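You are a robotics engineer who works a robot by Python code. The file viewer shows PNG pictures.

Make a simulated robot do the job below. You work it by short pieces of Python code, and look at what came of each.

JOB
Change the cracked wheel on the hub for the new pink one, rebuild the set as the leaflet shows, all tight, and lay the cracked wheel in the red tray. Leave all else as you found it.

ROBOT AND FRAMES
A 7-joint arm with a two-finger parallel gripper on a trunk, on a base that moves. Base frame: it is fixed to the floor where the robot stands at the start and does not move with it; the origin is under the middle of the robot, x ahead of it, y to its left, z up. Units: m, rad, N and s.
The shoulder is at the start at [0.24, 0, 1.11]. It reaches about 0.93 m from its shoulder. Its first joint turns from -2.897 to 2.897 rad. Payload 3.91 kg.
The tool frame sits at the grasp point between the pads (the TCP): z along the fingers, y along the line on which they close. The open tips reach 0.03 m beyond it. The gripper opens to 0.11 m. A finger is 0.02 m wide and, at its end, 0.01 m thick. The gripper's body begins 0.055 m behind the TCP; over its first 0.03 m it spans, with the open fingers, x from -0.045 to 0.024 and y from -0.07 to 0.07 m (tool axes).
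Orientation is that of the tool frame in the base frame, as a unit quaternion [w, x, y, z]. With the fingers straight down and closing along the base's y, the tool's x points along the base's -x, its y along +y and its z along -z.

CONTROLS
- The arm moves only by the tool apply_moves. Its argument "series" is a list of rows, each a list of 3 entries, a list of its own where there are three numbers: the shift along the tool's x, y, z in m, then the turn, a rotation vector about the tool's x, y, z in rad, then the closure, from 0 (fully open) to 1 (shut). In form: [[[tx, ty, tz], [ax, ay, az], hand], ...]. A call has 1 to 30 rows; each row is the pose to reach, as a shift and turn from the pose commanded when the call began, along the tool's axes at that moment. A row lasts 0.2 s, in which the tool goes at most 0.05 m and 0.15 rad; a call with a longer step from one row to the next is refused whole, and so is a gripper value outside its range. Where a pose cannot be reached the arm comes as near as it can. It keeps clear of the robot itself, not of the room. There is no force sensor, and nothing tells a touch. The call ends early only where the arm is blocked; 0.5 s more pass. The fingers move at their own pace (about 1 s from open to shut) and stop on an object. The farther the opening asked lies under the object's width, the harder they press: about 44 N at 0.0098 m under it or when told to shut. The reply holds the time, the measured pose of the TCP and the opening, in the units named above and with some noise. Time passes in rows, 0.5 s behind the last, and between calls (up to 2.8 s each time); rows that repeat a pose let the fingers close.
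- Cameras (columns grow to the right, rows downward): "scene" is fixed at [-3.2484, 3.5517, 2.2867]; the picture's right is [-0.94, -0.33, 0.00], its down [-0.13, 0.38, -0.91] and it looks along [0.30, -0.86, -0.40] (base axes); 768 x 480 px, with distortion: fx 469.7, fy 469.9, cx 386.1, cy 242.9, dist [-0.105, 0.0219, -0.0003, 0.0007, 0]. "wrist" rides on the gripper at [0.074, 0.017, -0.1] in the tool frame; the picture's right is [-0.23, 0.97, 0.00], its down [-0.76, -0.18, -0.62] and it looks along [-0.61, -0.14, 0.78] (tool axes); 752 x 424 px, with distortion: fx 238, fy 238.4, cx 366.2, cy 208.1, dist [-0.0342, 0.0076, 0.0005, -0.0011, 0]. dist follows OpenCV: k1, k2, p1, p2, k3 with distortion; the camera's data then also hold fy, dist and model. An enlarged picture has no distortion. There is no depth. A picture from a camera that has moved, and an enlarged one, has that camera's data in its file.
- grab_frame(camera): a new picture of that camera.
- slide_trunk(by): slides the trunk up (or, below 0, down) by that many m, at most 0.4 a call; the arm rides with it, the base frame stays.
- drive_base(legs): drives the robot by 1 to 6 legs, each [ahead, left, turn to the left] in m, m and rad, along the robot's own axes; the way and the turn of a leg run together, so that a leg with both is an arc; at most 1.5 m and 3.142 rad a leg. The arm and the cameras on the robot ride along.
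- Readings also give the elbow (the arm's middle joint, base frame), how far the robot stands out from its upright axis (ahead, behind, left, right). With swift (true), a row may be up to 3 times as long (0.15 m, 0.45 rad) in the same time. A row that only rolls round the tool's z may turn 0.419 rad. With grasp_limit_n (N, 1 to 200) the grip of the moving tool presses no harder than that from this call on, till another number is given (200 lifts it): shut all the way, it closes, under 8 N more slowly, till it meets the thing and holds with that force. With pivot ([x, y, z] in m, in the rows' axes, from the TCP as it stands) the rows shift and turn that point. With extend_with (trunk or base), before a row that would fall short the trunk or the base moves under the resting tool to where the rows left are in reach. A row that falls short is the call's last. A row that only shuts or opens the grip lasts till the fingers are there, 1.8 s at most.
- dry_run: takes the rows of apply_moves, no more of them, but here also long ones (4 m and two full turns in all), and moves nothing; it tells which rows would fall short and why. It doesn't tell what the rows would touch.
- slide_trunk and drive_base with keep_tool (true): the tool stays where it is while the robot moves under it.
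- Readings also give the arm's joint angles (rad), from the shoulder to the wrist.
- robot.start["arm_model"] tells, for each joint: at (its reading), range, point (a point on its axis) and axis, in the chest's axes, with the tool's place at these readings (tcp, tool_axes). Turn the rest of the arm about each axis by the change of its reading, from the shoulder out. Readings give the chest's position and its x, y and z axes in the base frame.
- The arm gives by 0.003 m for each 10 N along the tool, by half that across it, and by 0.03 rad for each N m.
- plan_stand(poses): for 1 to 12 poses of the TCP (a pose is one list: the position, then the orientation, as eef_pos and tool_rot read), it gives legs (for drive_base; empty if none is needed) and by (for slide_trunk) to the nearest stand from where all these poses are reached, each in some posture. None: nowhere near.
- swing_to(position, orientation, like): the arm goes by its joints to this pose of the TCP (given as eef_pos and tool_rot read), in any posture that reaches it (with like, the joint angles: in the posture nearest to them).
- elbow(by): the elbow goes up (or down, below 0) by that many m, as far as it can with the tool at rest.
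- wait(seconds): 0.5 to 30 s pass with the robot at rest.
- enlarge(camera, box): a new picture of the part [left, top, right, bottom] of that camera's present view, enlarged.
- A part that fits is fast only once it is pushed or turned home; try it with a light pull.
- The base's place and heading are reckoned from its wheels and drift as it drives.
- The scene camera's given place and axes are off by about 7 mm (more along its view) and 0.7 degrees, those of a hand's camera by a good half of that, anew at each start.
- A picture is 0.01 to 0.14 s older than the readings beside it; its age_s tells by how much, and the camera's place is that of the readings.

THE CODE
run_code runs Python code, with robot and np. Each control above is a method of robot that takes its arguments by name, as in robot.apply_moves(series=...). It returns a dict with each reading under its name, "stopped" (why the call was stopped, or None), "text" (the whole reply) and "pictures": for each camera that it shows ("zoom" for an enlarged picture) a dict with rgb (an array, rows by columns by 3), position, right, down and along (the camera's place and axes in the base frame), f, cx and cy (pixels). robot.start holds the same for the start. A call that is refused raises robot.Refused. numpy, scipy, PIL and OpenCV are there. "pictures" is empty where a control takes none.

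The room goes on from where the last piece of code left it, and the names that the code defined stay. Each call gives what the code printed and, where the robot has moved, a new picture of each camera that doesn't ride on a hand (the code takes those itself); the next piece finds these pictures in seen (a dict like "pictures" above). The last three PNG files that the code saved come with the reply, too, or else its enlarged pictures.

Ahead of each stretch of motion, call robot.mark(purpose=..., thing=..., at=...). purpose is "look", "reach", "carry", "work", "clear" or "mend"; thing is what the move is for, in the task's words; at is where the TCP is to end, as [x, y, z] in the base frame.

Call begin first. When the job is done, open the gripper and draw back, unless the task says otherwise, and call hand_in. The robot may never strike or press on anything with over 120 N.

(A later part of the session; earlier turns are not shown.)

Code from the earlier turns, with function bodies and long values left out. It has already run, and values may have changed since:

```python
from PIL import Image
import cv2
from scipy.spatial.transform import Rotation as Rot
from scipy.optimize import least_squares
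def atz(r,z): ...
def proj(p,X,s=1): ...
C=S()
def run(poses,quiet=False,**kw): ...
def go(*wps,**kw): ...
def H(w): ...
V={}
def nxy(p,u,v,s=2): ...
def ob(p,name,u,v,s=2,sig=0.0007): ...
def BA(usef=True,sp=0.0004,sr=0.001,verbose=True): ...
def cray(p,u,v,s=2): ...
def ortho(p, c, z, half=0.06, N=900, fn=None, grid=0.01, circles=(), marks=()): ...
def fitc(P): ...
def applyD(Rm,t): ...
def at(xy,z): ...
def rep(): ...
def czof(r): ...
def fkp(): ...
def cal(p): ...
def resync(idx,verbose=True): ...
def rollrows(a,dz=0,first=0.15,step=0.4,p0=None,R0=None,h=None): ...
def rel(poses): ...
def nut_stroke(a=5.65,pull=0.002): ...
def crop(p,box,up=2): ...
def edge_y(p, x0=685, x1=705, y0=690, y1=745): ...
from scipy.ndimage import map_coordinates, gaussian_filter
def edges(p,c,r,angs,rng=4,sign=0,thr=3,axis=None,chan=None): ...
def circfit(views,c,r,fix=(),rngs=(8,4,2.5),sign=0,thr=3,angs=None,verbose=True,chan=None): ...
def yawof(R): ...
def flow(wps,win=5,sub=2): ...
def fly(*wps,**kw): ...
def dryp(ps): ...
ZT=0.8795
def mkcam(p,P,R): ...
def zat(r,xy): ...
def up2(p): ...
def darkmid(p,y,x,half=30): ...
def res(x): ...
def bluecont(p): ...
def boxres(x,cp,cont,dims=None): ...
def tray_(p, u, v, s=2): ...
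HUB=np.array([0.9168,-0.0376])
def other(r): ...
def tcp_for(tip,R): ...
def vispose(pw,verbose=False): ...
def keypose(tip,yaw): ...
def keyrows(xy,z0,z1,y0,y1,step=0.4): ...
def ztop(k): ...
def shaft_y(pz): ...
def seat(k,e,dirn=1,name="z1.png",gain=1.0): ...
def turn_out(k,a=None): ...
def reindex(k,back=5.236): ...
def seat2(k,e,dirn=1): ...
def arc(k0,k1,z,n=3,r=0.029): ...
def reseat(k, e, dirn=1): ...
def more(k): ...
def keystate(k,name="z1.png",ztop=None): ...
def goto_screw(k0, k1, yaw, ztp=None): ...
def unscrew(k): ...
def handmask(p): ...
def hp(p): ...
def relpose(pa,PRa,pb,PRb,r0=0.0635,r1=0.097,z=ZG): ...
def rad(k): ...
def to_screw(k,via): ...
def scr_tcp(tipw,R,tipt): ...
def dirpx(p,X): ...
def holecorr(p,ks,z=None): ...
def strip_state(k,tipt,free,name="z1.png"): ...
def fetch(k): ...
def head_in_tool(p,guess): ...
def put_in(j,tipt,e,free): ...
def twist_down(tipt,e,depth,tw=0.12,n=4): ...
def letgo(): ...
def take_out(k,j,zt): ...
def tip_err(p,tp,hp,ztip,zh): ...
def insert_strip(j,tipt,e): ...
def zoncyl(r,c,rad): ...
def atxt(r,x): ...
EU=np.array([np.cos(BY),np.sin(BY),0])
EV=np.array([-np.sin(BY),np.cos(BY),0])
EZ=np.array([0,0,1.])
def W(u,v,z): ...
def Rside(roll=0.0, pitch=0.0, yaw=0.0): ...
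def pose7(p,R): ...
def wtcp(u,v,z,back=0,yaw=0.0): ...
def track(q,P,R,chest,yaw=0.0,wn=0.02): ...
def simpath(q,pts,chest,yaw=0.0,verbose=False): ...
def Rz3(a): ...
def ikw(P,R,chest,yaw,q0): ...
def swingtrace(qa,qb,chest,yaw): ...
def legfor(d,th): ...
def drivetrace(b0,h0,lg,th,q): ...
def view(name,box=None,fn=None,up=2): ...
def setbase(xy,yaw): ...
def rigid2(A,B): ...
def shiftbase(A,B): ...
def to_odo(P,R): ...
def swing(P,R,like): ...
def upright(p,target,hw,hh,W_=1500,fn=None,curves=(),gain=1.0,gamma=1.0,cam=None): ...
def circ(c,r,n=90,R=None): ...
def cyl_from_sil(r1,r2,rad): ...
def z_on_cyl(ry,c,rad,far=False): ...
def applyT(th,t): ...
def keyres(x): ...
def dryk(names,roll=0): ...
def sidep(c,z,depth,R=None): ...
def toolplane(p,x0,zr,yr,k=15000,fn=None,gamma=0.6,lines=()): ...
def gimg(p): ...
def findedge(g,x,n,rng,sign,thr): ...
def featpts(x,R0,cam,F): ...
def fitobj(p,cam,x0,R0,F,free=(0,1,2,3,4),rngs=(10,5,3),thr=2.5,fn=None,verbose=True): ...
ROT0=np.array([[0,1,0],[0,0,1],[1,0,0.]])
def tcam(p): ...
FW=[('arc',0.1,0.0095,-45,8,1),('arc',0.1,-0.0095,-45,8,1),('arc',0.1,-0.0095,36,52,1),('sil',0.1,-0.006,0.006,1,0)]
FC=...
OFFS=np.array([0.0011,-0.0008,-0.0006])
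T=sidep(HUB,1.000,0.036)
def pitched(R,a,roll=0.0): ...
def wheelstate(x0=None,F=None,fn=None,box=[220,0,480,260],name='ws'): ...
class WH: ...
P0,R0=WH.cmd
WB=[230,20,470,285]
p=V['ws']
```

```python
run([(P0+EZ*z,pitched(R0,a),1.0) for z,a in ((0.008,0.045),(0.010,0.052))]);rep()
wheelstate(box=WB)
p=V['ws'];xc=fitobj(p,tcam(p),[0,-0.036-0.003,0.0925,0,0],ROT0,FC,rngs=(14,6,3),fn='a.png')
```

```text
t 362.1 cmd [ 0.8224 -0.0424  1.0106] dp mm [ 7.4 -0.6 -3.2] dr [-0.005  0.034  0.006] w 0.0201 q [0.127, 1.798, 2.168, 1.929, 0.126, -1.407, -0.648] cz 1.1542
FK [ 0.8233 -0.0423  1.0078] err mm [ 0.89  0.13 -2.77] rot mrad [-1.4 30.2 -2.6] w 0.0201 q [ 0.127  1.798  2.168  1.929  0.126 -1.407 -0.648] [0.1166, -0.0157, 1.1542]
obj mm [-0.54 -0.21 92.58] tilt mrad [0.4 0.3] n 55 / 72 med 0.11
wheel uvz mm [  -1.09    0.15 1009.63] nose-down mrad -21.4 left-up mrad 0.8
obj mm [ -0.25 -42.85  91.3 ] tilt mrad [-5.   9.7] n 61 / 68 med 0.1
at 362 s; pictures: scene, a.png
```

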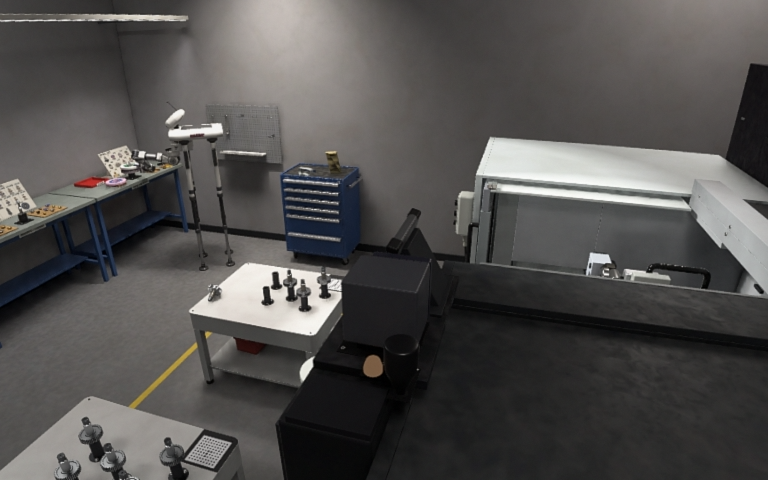

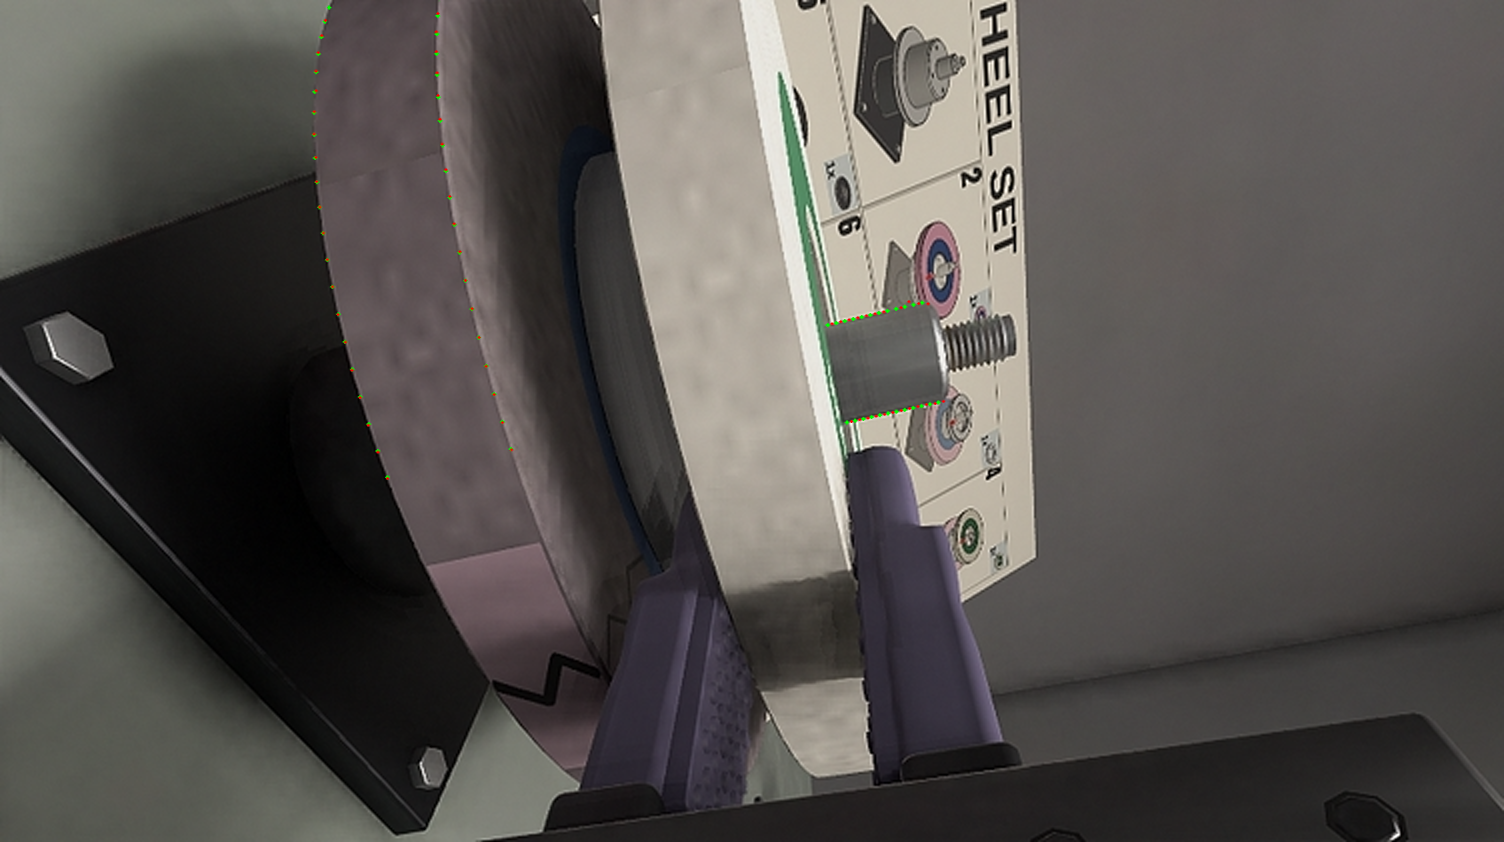

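```python
run([(P0+EZ*z,pitched(R0,a),1.0) for z,a in ((0.012,0.040),(0.015,0.035),(0.019,0.035),(0.024,0.035),(0.030,0.035))]);rep()
wheelstate(box=WB)
p=V['ws'];xc=fitobj(p,tcam(p),[0,-0.036-0.027,0.0925,0,0],ROT0,FC[:2]+[('sil',0.06,0.013,0.023,-1,0)],rngs=(14,6,3),fn='a.png')
# plate top of the right rest, from the stored picture d1 and w2
```

```text
t 364.3 cmd [ 0.8224 -0.0424  1.0306] dp mm [ 5.8 -1.1  0.1] dr [0.002 0.006 0.005] w 0.0201 q [0.117, 1.845, 2.14, 1.957, 0.091, -1.405, -0.637] cz 1.1536
FK [ 0.8216 -0.0441  1.0312] err mm [-0.78 -1.65  0.62] rot mrad [ 1.5  4.2 -2.9] w 0.0201 q [ 0.117  1.845  2.14   1.957  0.091 -1.405 -0.637] [0.1167, -0.0157, 1.1536]
obj mm [-0.85 -0.22 92.81] tilt mrad [ 1.5 -0.5] n 55 / 72 med 0.11
wheel uvz mm [  -2.66   -1.86 1033.86] nose-down mrad -31.3 left-up mrad 3.2
code102:19: RuntimeWarning: invalid value encountered in arccos
  a=ac+f[4]*np.arccos(f[1]/np.hypot(*o[:2]));z=np.linspace(f[2],f[3],12);P=np.c_[f[1]*np.cos(a)+0*z,f[1]*np.sin(a)+0*z,z];T=np.tile([0,0,1.],(12,1));N=np.tile([np.cos(a),np.sin(a),0],(12,1))
obj mm [ -0.08 -67.09  91.64] tilt mrad [-4.9 24.7] n 52 / 56 med 0.11
at 364 s; pictures: scene, a.png
```

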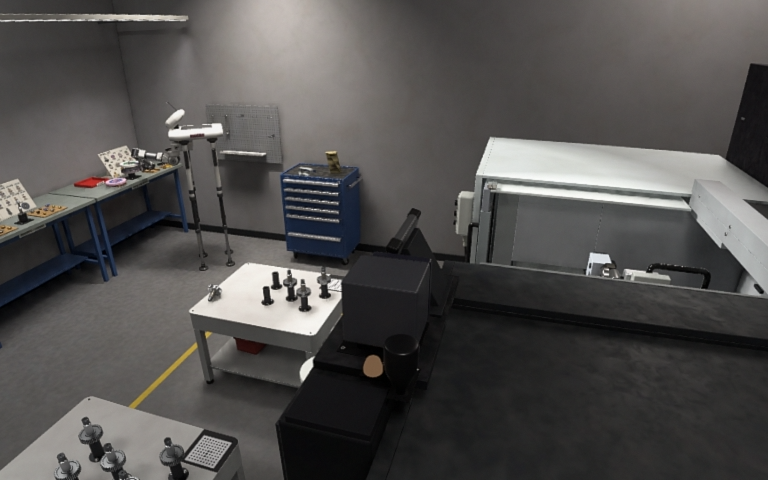

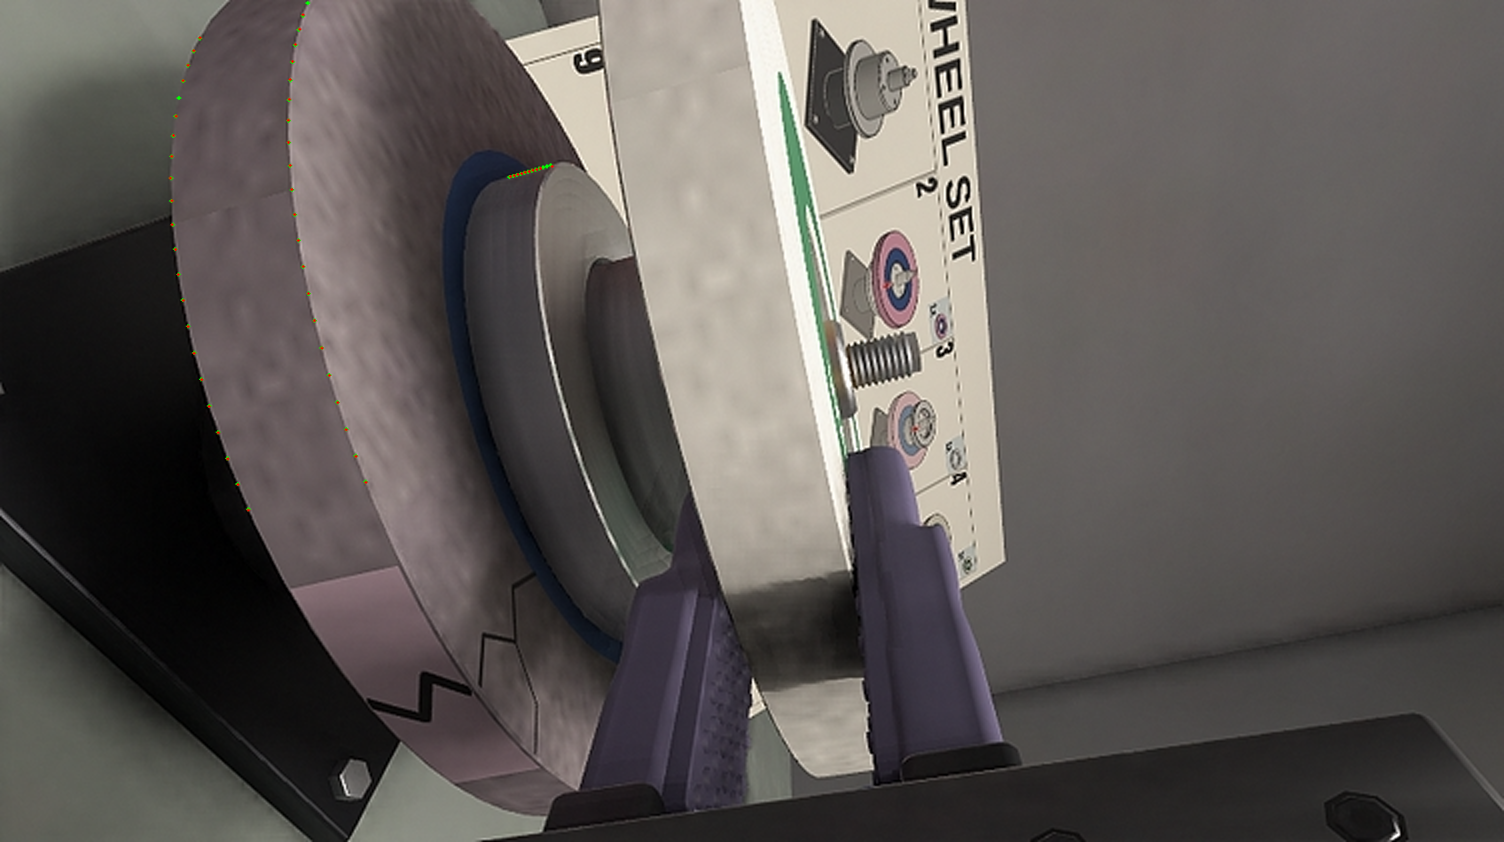

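```python
RR_=W(-0.03,-0.26,0)
Rl=pitched(R0,0.005)
Tr=sidep(RR_,0.9127,0.0367)-OFFS
fly((at(P0,1.092),Rl,None,0.025),(at(P0,1.092)-EV*0.05,None,None,0.025),(at(P0,1.07)-EV*0.16-EU*0.02,None,None,0.035),(at(Tr,1.02),None,None,0.035),(Tr+EZ*0.02,None,None,0.025));rep()
wheelstate(box=WB);view('w5',None,'w.png');view('w5z',[200,100,420,290],'a.png')
```

```text
rows 17
t 368.1 cmd [ 0.8087 -0.3037  0.9333] dp mm [ 6.2 -1.1 -0.7] dr [0.002 0.001 0.002] w 0.0201 q [0.768, 1.504, 2.093, 1.393, -0.009, -1.55, -0.527] cz 1.1532
FK [ 0.8085 -0.3038  0.9325] err mm [-0.23 -0.11 -0.76] rot mrad [-1.3  0.9 -2.7] w 0.0201 q [ 0.768  1.504  2.093  1.393 -0.009 -1.55  -0.527] [0.1178, -0.0154, 1.1532]
obj mm [-0.8  -0.07 92.78] tilt mrad [-0.1 -1.1] n 55 / 72 med 0.1
wheel uvz mm [ -31.31 -260.28  932.84] nose-down mrad -5.2 left-up mrad -1.4
at 368 s; pictures: scene, w.png, a.png
```

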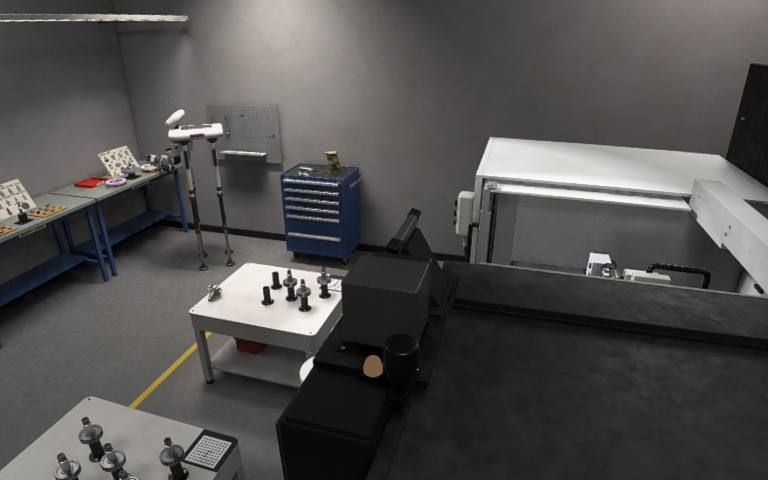

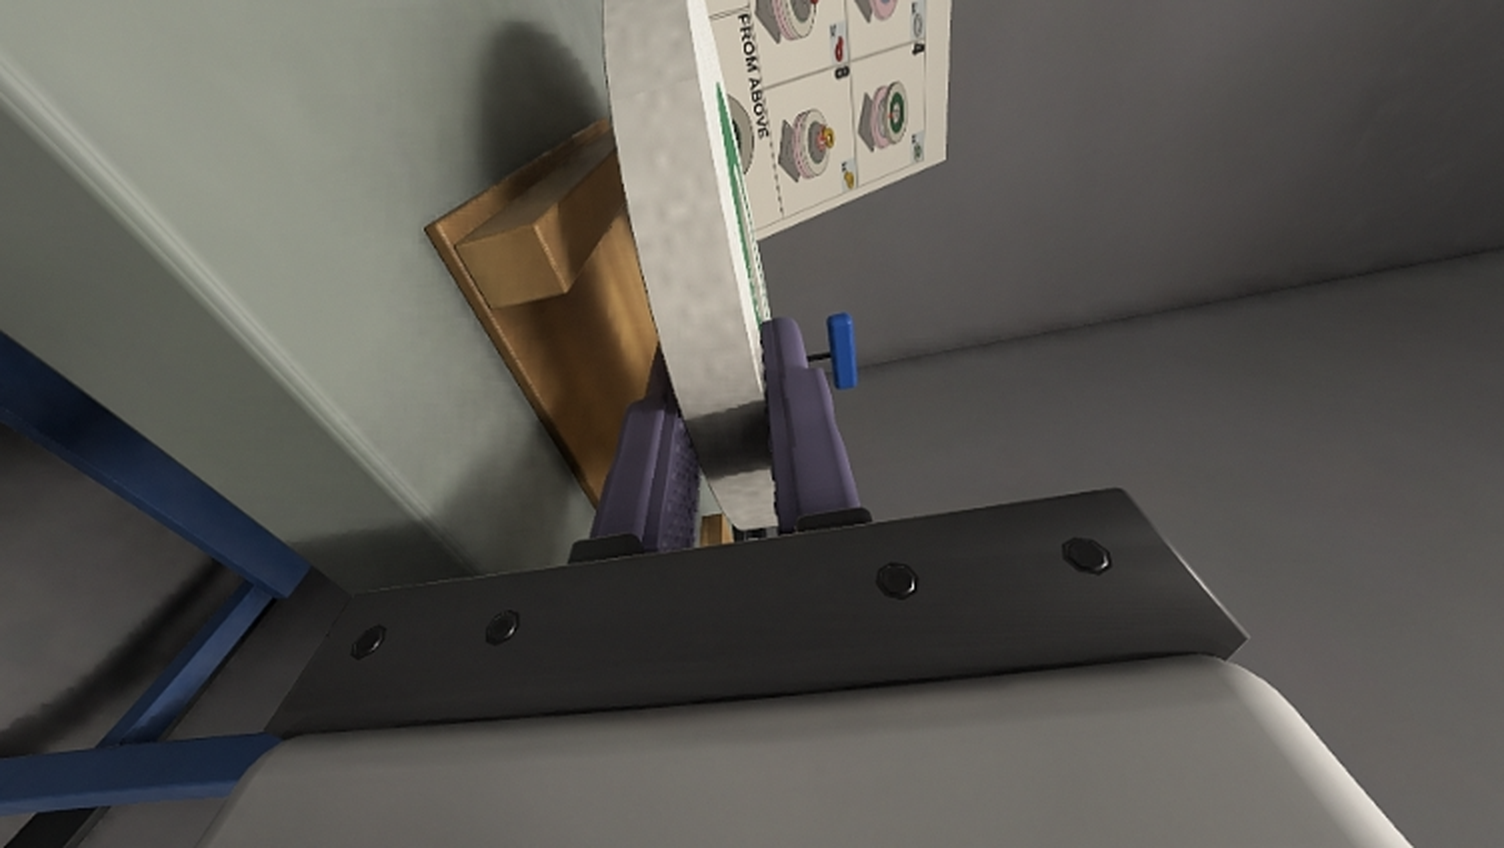

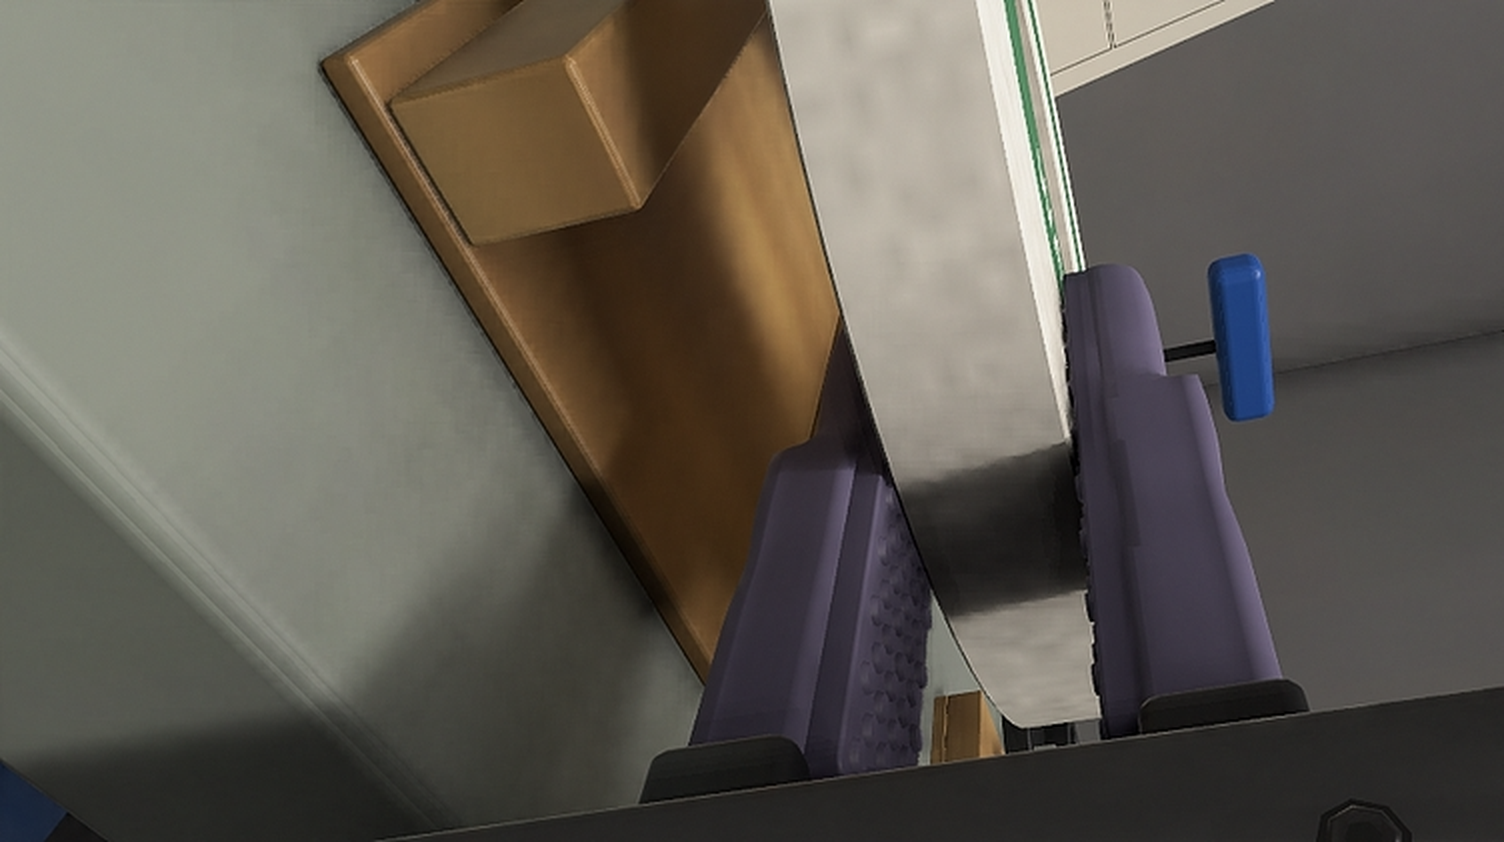

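```python
def uvz(X): return np.array([(X-at(HUB,0))@EU,(X-at(HUB,0))@EV,X[2]]).round(4)
p=V['w5z']
a=atz(cray(p,321,66),ZT);print('plate corner',uvz(a),'top',uvz(zat(cray(p,352,58),a)))
zp=zat(cray(p,352,58),a)[2]
for b_,t_ in (((392,102),(570,58)),((473,245),(640,207))):
    b=atz(cray(p,*b_),zp);print(uvz(b),uvz(zat(cray(p,*t_),b)))
print('edge',uvz(atz(cray(p,10,385),ZT)),uvz(atz(cray(p,400,765),ZT)),'plate front',uvz(atz(cray(p,700,680),ZT)))
```

```text
plate corner [-0.1162 -0.2011  0.8795] top [-0.1162 -0.2011  0.8828]
[-0.1142 -0.206   0.8828] [-0.1142 -0.2061  0.9021]
[-0.1147 -0.2215  0.8828] [-0.1147 -0.2215  0.9023]
edge [-0.1624 -0.207   0.8795] [-0.1613 -0.2496  0.8795] plate front [-0.1165 -0.2918  0.8795]
at 368 s; pictures: none, as the robot has not moved
```

```python
Tr=C.p-EZ*0.0205+EU*0.001
go((Tr+EZ*0.004,R0,None,0.009),(Tr,None,None,0.003));rep()
wheelstate(box=WB);view('w6z',[200,100,420,290],'a.png');
```

```text
t 369.4 cmd [ 0.8097 -0.3036  0.9128] dp mm [ 7.9 -0.3  0.8] dr [-0.001 -0.003  0.003] w 0.0201 q [0.778, 1.468, 2.103, 1.356, 0.014, -1.538, -0.541] cz 1.1532
FK [ 0.8096 -0.3033  0.9137] err mm [-0.1   0.32  0.88] rot mrad [ 0.6 -2.3 -3.7] w 0.0201 q [ 0.778  1.468  2.103  1.356  0.014 -1.538 -0.541] [0.1176, -0.0154, 1.1532]
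obj mm [-0.59 -0.5  92.71] tilt mrad [2.6 2.5] n 55 / 72 med 0.09
wheel uvz mm [ -30.23 -259.74  913.4 ] nose-down mrad 0.2 left-up mrad 3.1
at 369 s; pictures: scene, a.png
```

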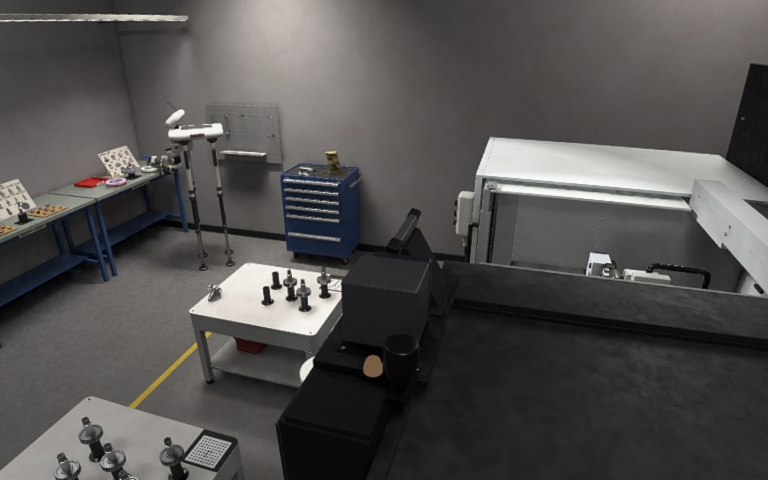

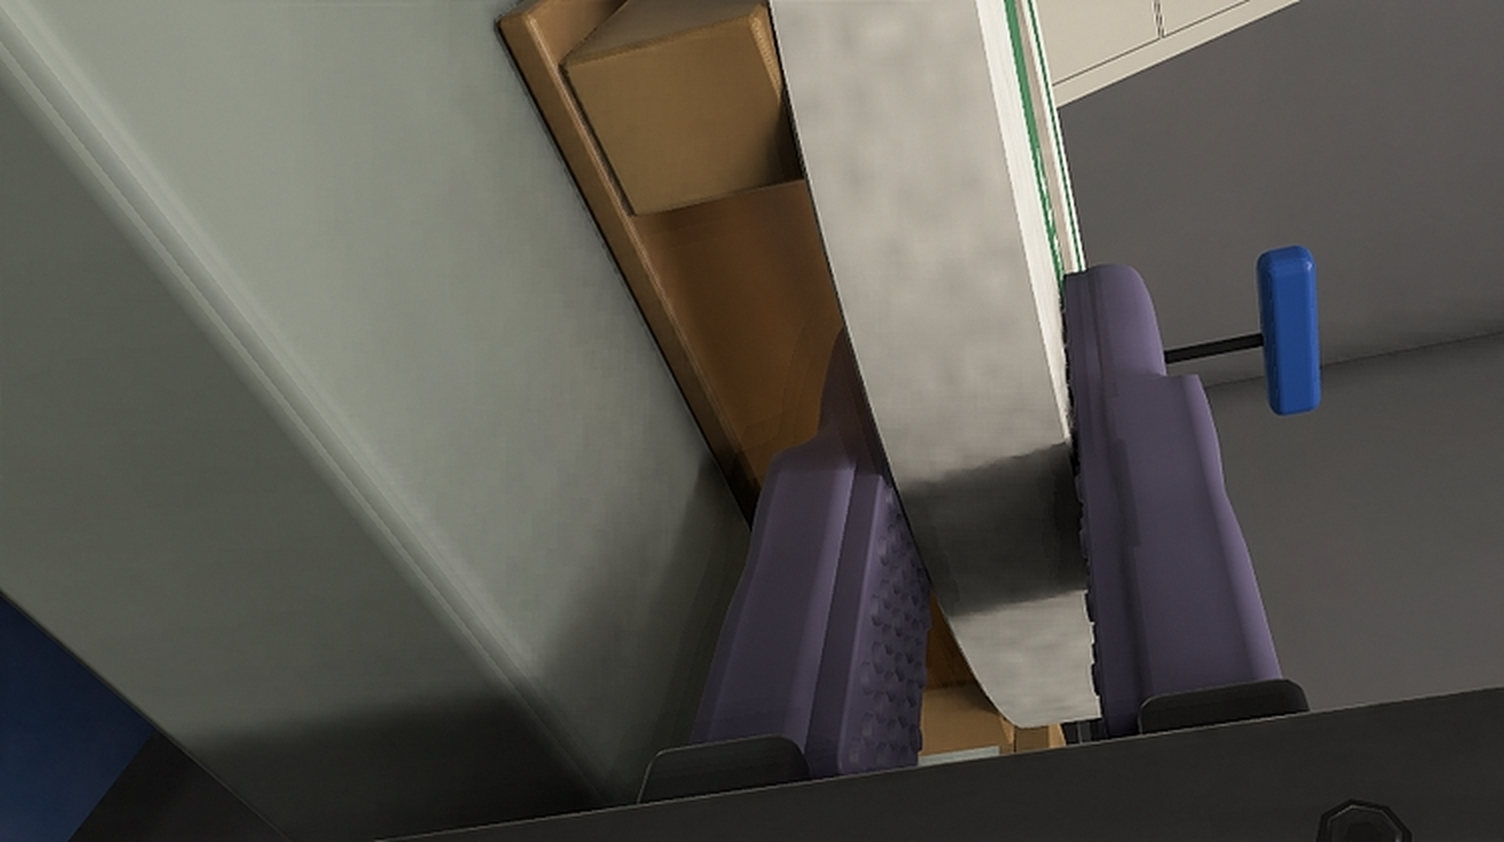

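```python
WHITE_REST=(C.p.copy(),C.R.copy(),WH.c.copy())
robot.mark(purpose="clear",thing="white wheel",at=[float(x) for x in C.p-EU*0.055])
run([(C.p,C.R,H(0.026))]);rep();wheelstate(box=WB)
```

```text
t 371.1 cmd [ 0.8097 -0.3036  0.9128] dp mm [ 7.  -0.8  0.7] dr [ 0.001 -0.001  0.011] w 0.0257 q [0.787, 1.48, 2.119, 1.354, -0.009, -1.543, -0.555] cz 1.1518
FK [ 0.8096 -0.3026  0.9122] err mm [-0.13  1.08 -0.58] rot mrad [-0.3 -0.7  3.7] w 0.0257 q [ 0.787  1.48   2.119  1.354 -0.009 -1.543 -0.555] [0.115, -0.0151, 1.1518]
obj mm [-2.3   0.54 93.13] tilt mrad [1.8 3.5] n 58 / 72 med 0.08
wheel uvz mm [ -29.77 -260.    912.83] nose-down mrad 2.8 left-up mrad 1.5
at 371 s; pictures: scene, 511_zoom.png
```

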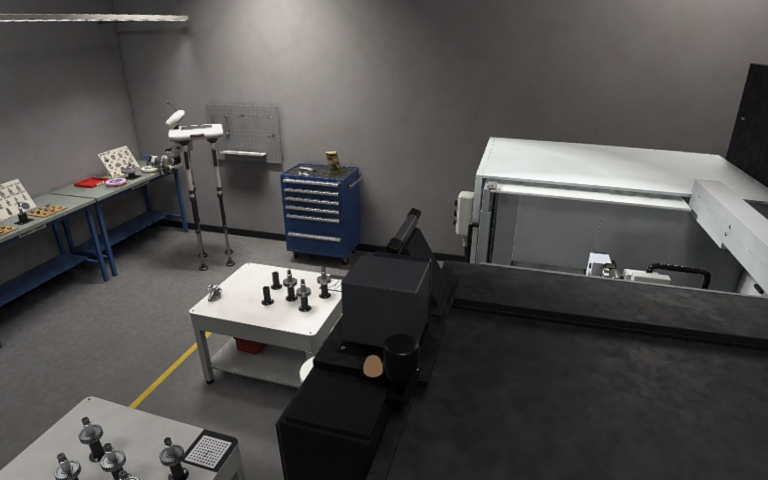

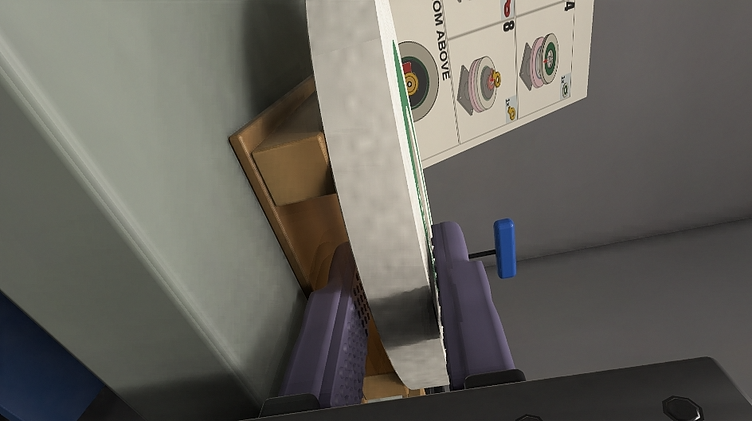

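```python
OFFS=np.array([0.0006,-0.0004,-0.0006])
T=sidep(HUB,0.964,0.0362)-OFFS
p1_=C.p-EU*0.052
ps=flow([(C.p-EU*0.035,None,None,0.015),(p1_-EU*0.01,None,None,0.02),(at(sidep(W(0,-0.14,0),0,-0.05),0.955),None,H(0.032),0.04),(sidep(HUB,0.964,-0.03)-OFFS,None,None,0.035),(sidep(HUB,0.964,0.015)-OFFS,None,None,0.018),(T,None,H(0.028),0.01)])
print([uvz(p[0]).tolist() for p in ps])
run(ps[:5],quiet=True) if 0 else None
robot.mark(purpose="reach",thing="cracked wheel",at=[float(x) for x in T])
run(ps);rep()
FK_=[('arc',0.1,0.0095,-45,8,0),('arc',0.1,-0.0095,-45,8,0),('arc',0.1,-0.0095,38,52,0),('sil',0.1,-0.006,0.006,1,0)]
wheelstate(x0=[0,0,0.093,0,0],F=FK_,box=WB,fn='a.png')
```

```text
[[-0.1271, -0.2591, 0.9128], [-0.1369, -0.2591, 0.9128], [-0.1513, -0.2591, 0.9128], [-0.1673, -0.2591, 0.9128], [-0.179, -0.2489, 0.9164], [-0.1833, -0.2251, 0.9249], [-0.1818, -0.1911, 0.9369], [-0.18, -0.1573, 0.948], [-0.1771, -0.1247, 0.9551], [-0.173, -0.0932, 0.9582], [-0.1687, -0.062, 0.9603], [-0.1644, -0.0308, 0.9625], [-0.156, -0.0089, 0.964], [-0.1421, 0.0004, 0.9646], [-0.125, 0.0004, 0.9646], [-0.1118, 0.0004, 0.9646], [-0.1024, 0.0004, 0.9646], [-0.0964, 0.0004, 0.9646], [-0.0939, 0.0004, 0.9646]]
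t 375.4 cmd [ 0.8231 -0.0428  0.9646] dp mm [ 5.5 -0.4  0.2] dr [ 0.001 -0.001  0.007] w 0.0288 q [0.166, 1.742, 2.231, 1.881, 0.154, -1.419, -0.688] cz 1.1517
FK [ 0.8233 -0.043   0.9652] err mm [ 0.2  -0.2   0.61] rot mrad [ 0.1 -1.3  0.8] w 0.0288 q [ 0.166  1.742  2.231  1.881  0.154 -1.419 -0.688] [0.115, -0.0151, 1.1517]
obj mm [-2.53  3.44 89.33] tilt mrad [-29.6 -21. ] n 52 / 71 med 0.33
wheel uvz mm [ -4.36  -2.24 968.77] nose-down mrad -22.3 left-up mrad -29.6
at 375 s; pictures: scene, a.png
```

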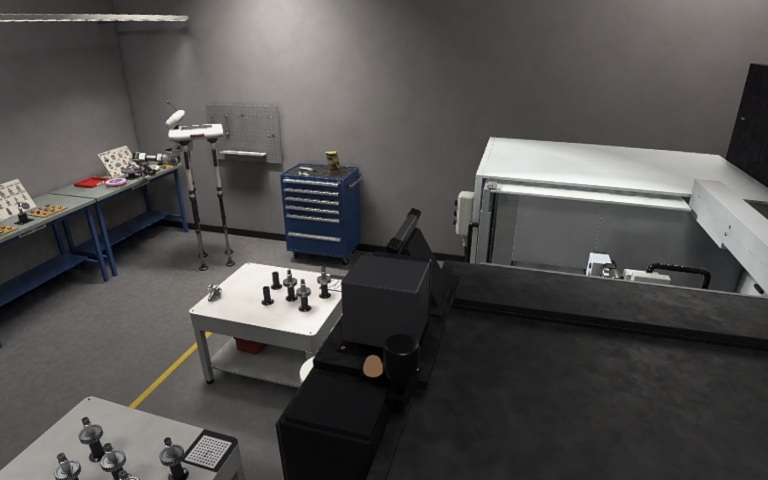

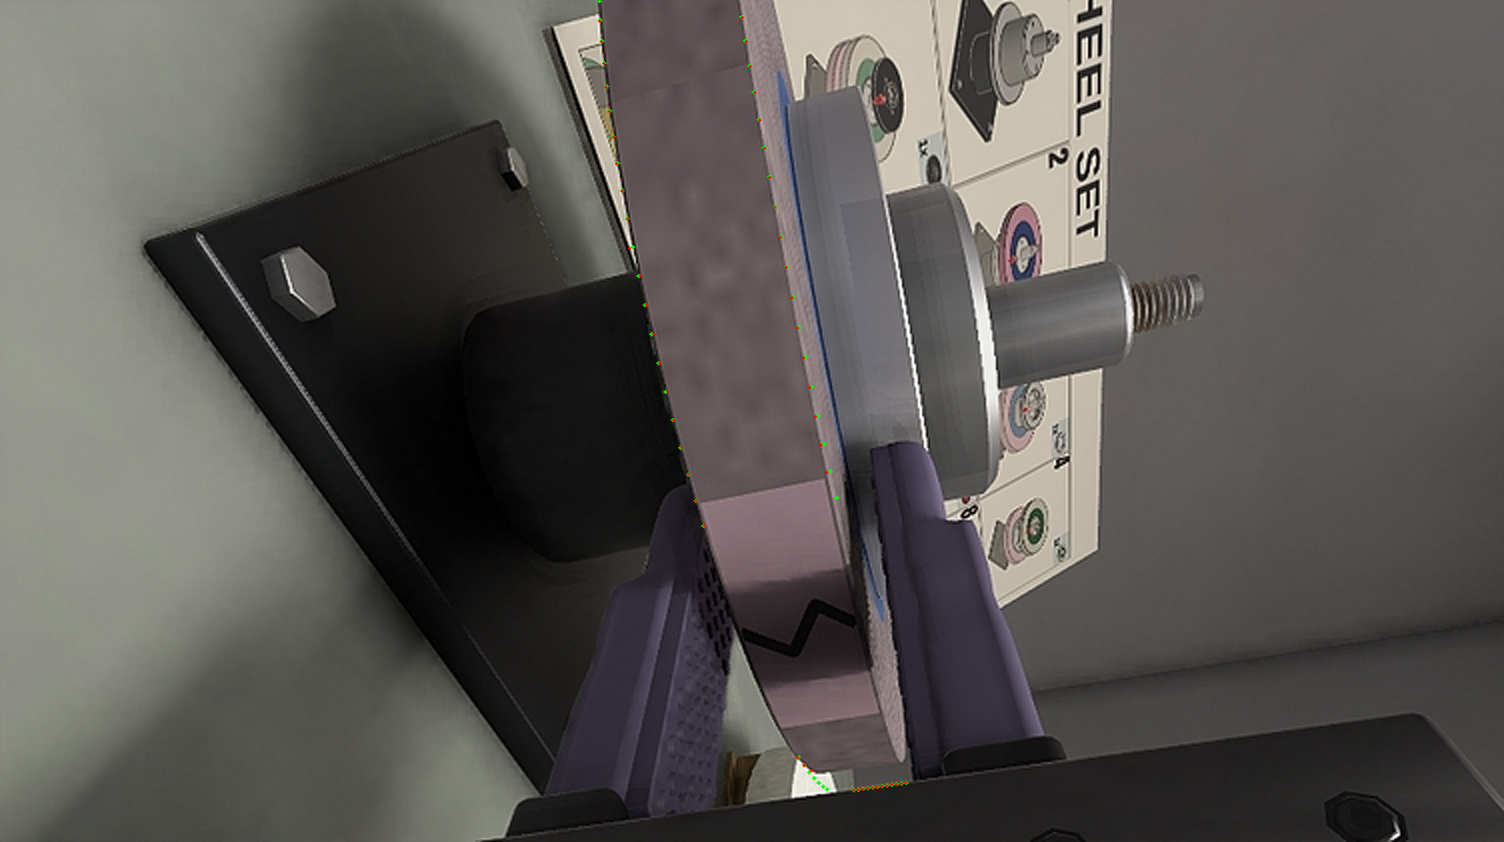

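```python
def wheelstate(x0=None,F=None,fn=None,box=None,name='ws',rngs=(6,4,2.5)):
    p=view(name,box or WB);x=fitobj(p,tcam(p),WH.x if x0 is None else x0,ROT0,F or FW,fn=fn,rngs=rngs);WH.x=x
    P,R=fkp();c=P+R@x[:3];n=R@ROT0@Rot.from_rotvec([x[3],x[4],0]).as_matrix()[:,2]
    WH.c=c;WH.pitch=n@EU;WH.roll=-n@EV
    print("wheel uvz mm",(uvz(c)*1000).round(2),"nose-down mrad",round(WH.pitch*1000,1),"left-up mrad",round(WH.roll*1000,1))
FK_=[('arc',0.1,0.0095,-45,8,0),('arc',0.1,-0.0095,-45,8,0),('arc',0.1,-0.0095,36,50,0),('sil',0.1,-0.006,0.006,1,0),('sil',0.06,0.012,0.024,-1,0)]
wheelstate(x0=[0,0,0.0935,0,0],F=FK_,fn='a.png',name='c0')
p=view('c0z',[340,40,460,200]);rf=upright(p,at(HUB,1.015),0.07,0.052,fn='b.png',gamma=0.8)
```

```text
obj mm [-0.54 -1.92 93.67] tilt mrad [ 5.7 15.7] n 64 / 83 med 0.17
wheel uvz mm [ -0.   -0.2 963.4] nose-down mrad 14.4 left-up mrad 5.7
at 375 s; pictures: a.png, b.png
```

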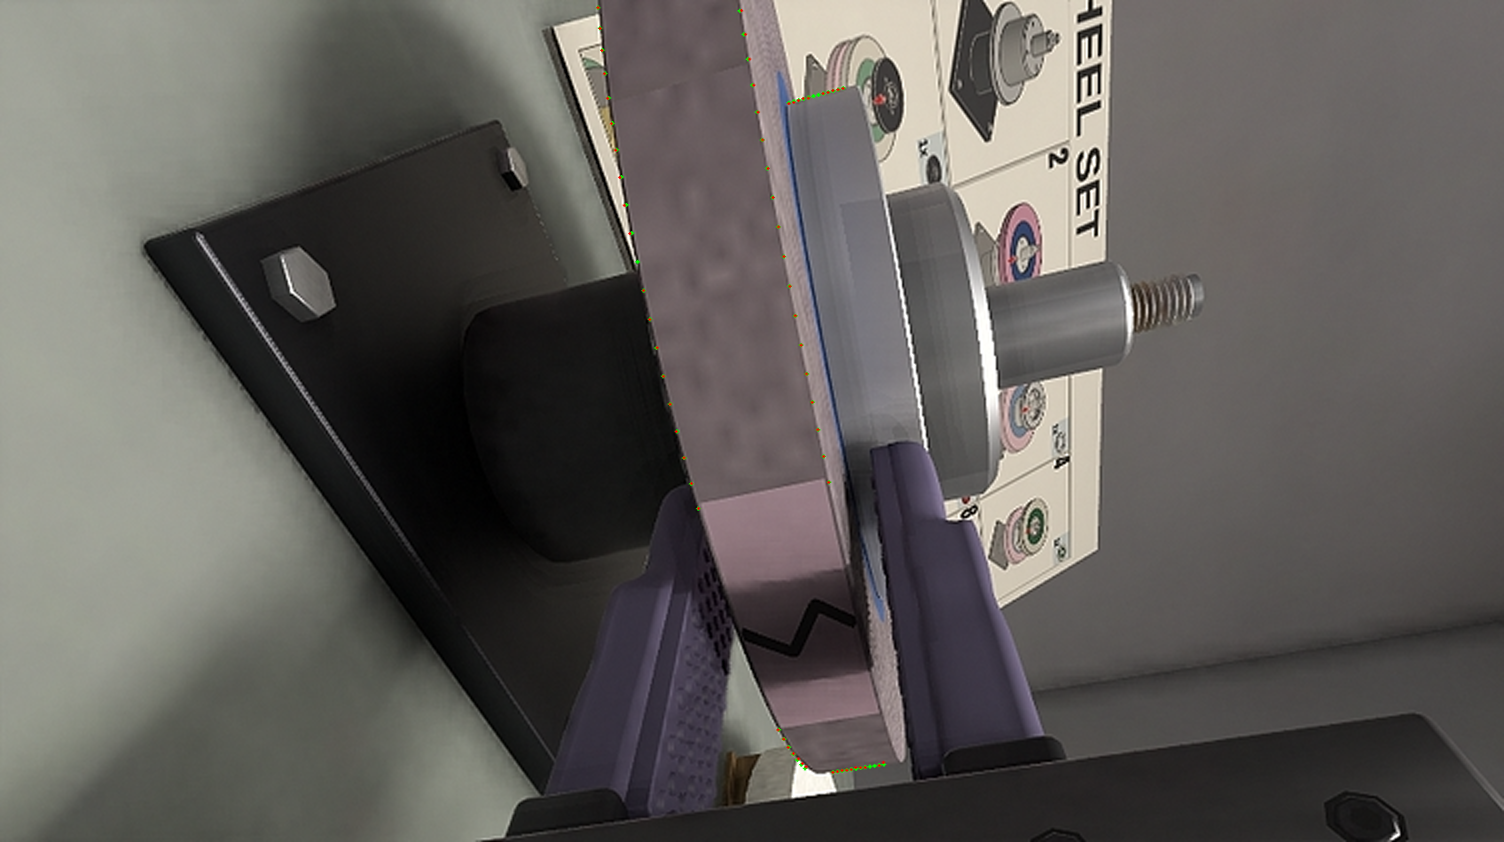

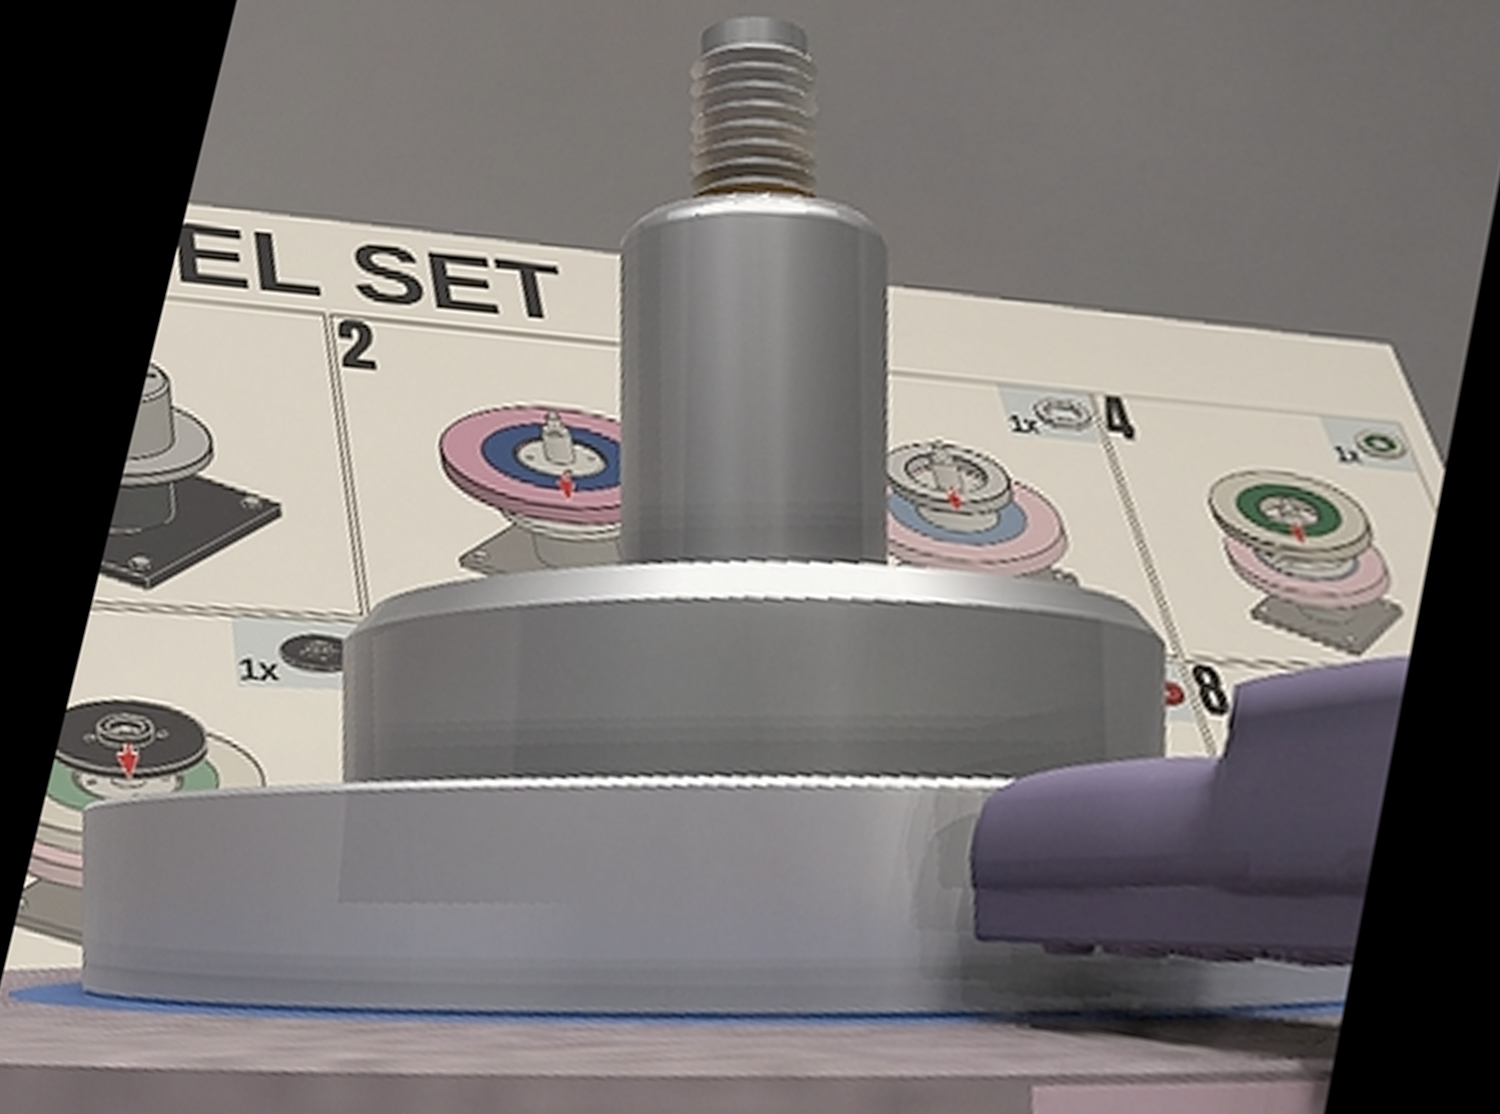

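```python
for nm,(x,y,r_) in dict(top=(754,560,0.035),cham=(754,598,0.0377),spt=(754,775,0.0595),spb=(754,1013,0.06)).items(): print(nm,z_on_cyl(rf(x,y),HUB,r_))
print(cyl_from_sil(rf(343,700),rf(1165,700),0.0377),cyl_from_sil(rf(621,400),rf(887,400),0.0123))
def tl():
    P,R=fkp();z=R[:,2];x=R[:,0];c=P+R@WH.x[:3]
    return uvz(c)*1000,-z[2]*1000,x[2]*1000
def prt(tag=''):
    c,p_,r_=tl();P,R=fkp();print(tag,'t',C.r['time'],'centre',c.round(1),'nose-down %.1f left-up %.1f'%(p_,r_),'| cmd nose-up %.1f'%(C.R[2,2]*1000),'err',((P-C.p)@np.array([EU,EV,EZ]).T*1000).round(1),'chest',C.r['chest position'])
WH.x=np.array([-0.0005,0,0.0937,0,0]);prt('open')
P0,R0=C.p.copy()-EZ*0.0004,C.R.copy();CR_SEAT=(P0.copy(),R0.copy())
EDGE=W(-0.100,0.475,0)
robot.mark(purpose="carry",thing="cracked wheel",at=[float(x) for x in sidep(EDGE,0.8895,0.036)])
run([(P0,R0,1.0)]+[(P0+EZ*0.0035*t,pitched(R0,0.036*t),1.0) for t in (0.5,1)],quiet=True);prt()
run([(P0+EZ*0.006,pitched(R0,0.042),1.0)],quiet=True);prt()
wheelstate(F=FK_,fn='a.png')
```

```text
top 1.0091501780696375
cham 1.0058358197686157
spt 0.9910960386683914
spb 0.9754518952573557
[ 0.9168 -0.038 ] [ 0.9153 -0.0375]
open t 375.4 centre [  0.   -0.2 965.3] nose-down -1.3 left-up 0.0 | cmd nose-up -0.0 err [ 0.2 -0.2  0.6] chest [0.115, -0.0151, 1.1517]
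 t 376.8 centre [ -1.   -0.4 965.7] nose-down -1.8 left-up -0.2 | cmd nose-up 36.0 err [-0.8 -0.4 -2.1] chest [0.1165, -0.0152, 1.1514]
 t 377.4 centre [ -1.2  -0.7 966.1] nose-down 6.7 left-up 0.4 | cmd nose-up 42.0 err [-1.  -0.6 -3.4] chest [0.1169, -0.0152, 1.1513]
obj mm [-0.63 -1.95 93.66] tilt mrad [ 6.  16.8] n 60 / 83 med 0.19
wheel uvz mm [ -1.3  -0.8 964.2] nose-down mrad 23.5 left-up mrad 6.3
at 377 s; pictures: scene, a.png
```

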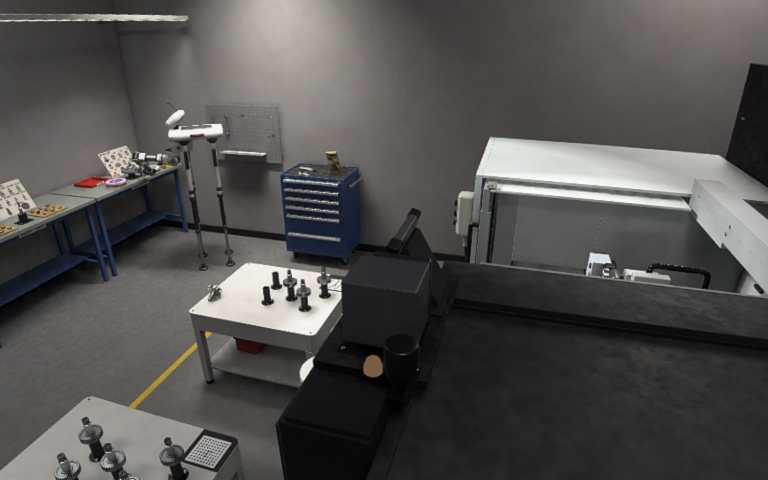

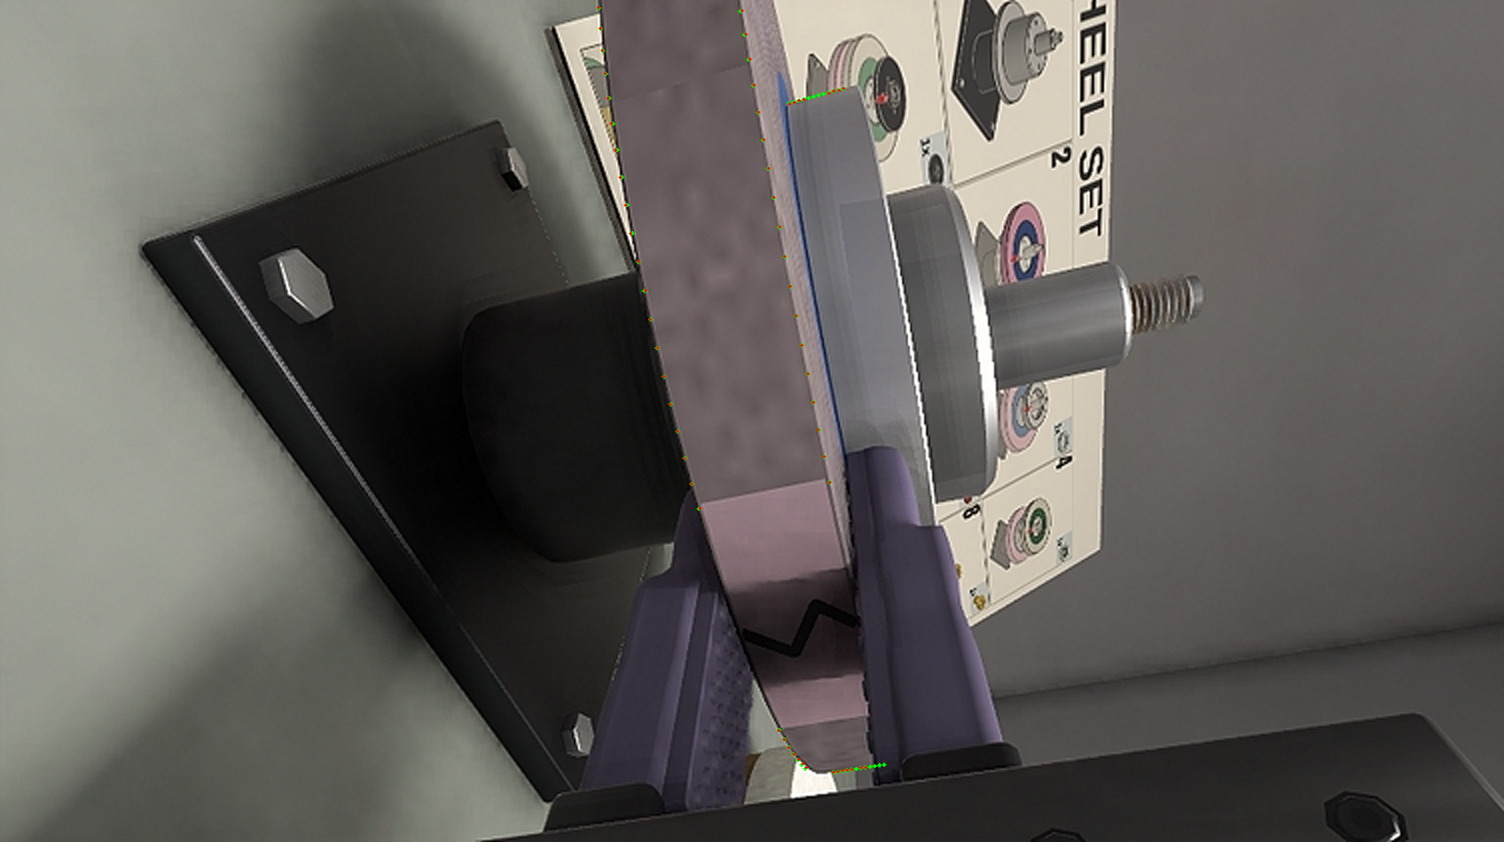

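```python
WH.x=np.array([-0.0005,0,0.0937,0,0])
S_=dict(z=0.006,a=0.042)
def upstep(dz,gain=0.7,ref=-1.3,lim=0.014,n=1):
    c,p_,r_=tl();da=np.clip((p_-ref)/1000*gain,-lim,lim);z0,a0=S_['z'],S_['a'];S_['a']+=da;S_['z']+=dz
    run([(P0+EZ*(z0+dz*t),pitched(R0,a0+da*min(1,t*n)),1.0) for t in np.arange(1,n+1)/n],quiet=True);prt()
upstep(0.003,gain=1.0)
for i in range(3): upstep(0.004)
```

```text
t 378.0 centre [ -1.2  -0.9 970.9] nose-down -4.9 left-up -0.4 | cmd nose-up 49.9 err [-1.  -0.6 -2.8] chest [0.117, -0.0152, 1.1514]
 t 378.5 centre [ -0.8   0.4 976.2] nose-down -8.1 left-up -1.7 | cmd nose-up 47.4 err [-0.6  0.4 -1.7] chest [0.1168, -0.0152, 1.1515]
 t 379.0 centre [ -0.4  -0.5 979.8] nose-down -4.1 left-up -3.5 | cmd nose-up 42.7 err [-0.2 -0.2 -1.8] chest [0.1169, -0.0152, 1.1514]
 t 379.6 centre [ -0.8  -0.1 982.8] nose-down -2.0 left-up 0.7 | cmd nose-up 40.7 err [-0.6  0.2 -2.6] chest [0.1169, -0.0152, 1.1514]
at 380 s; pictures: scene
```

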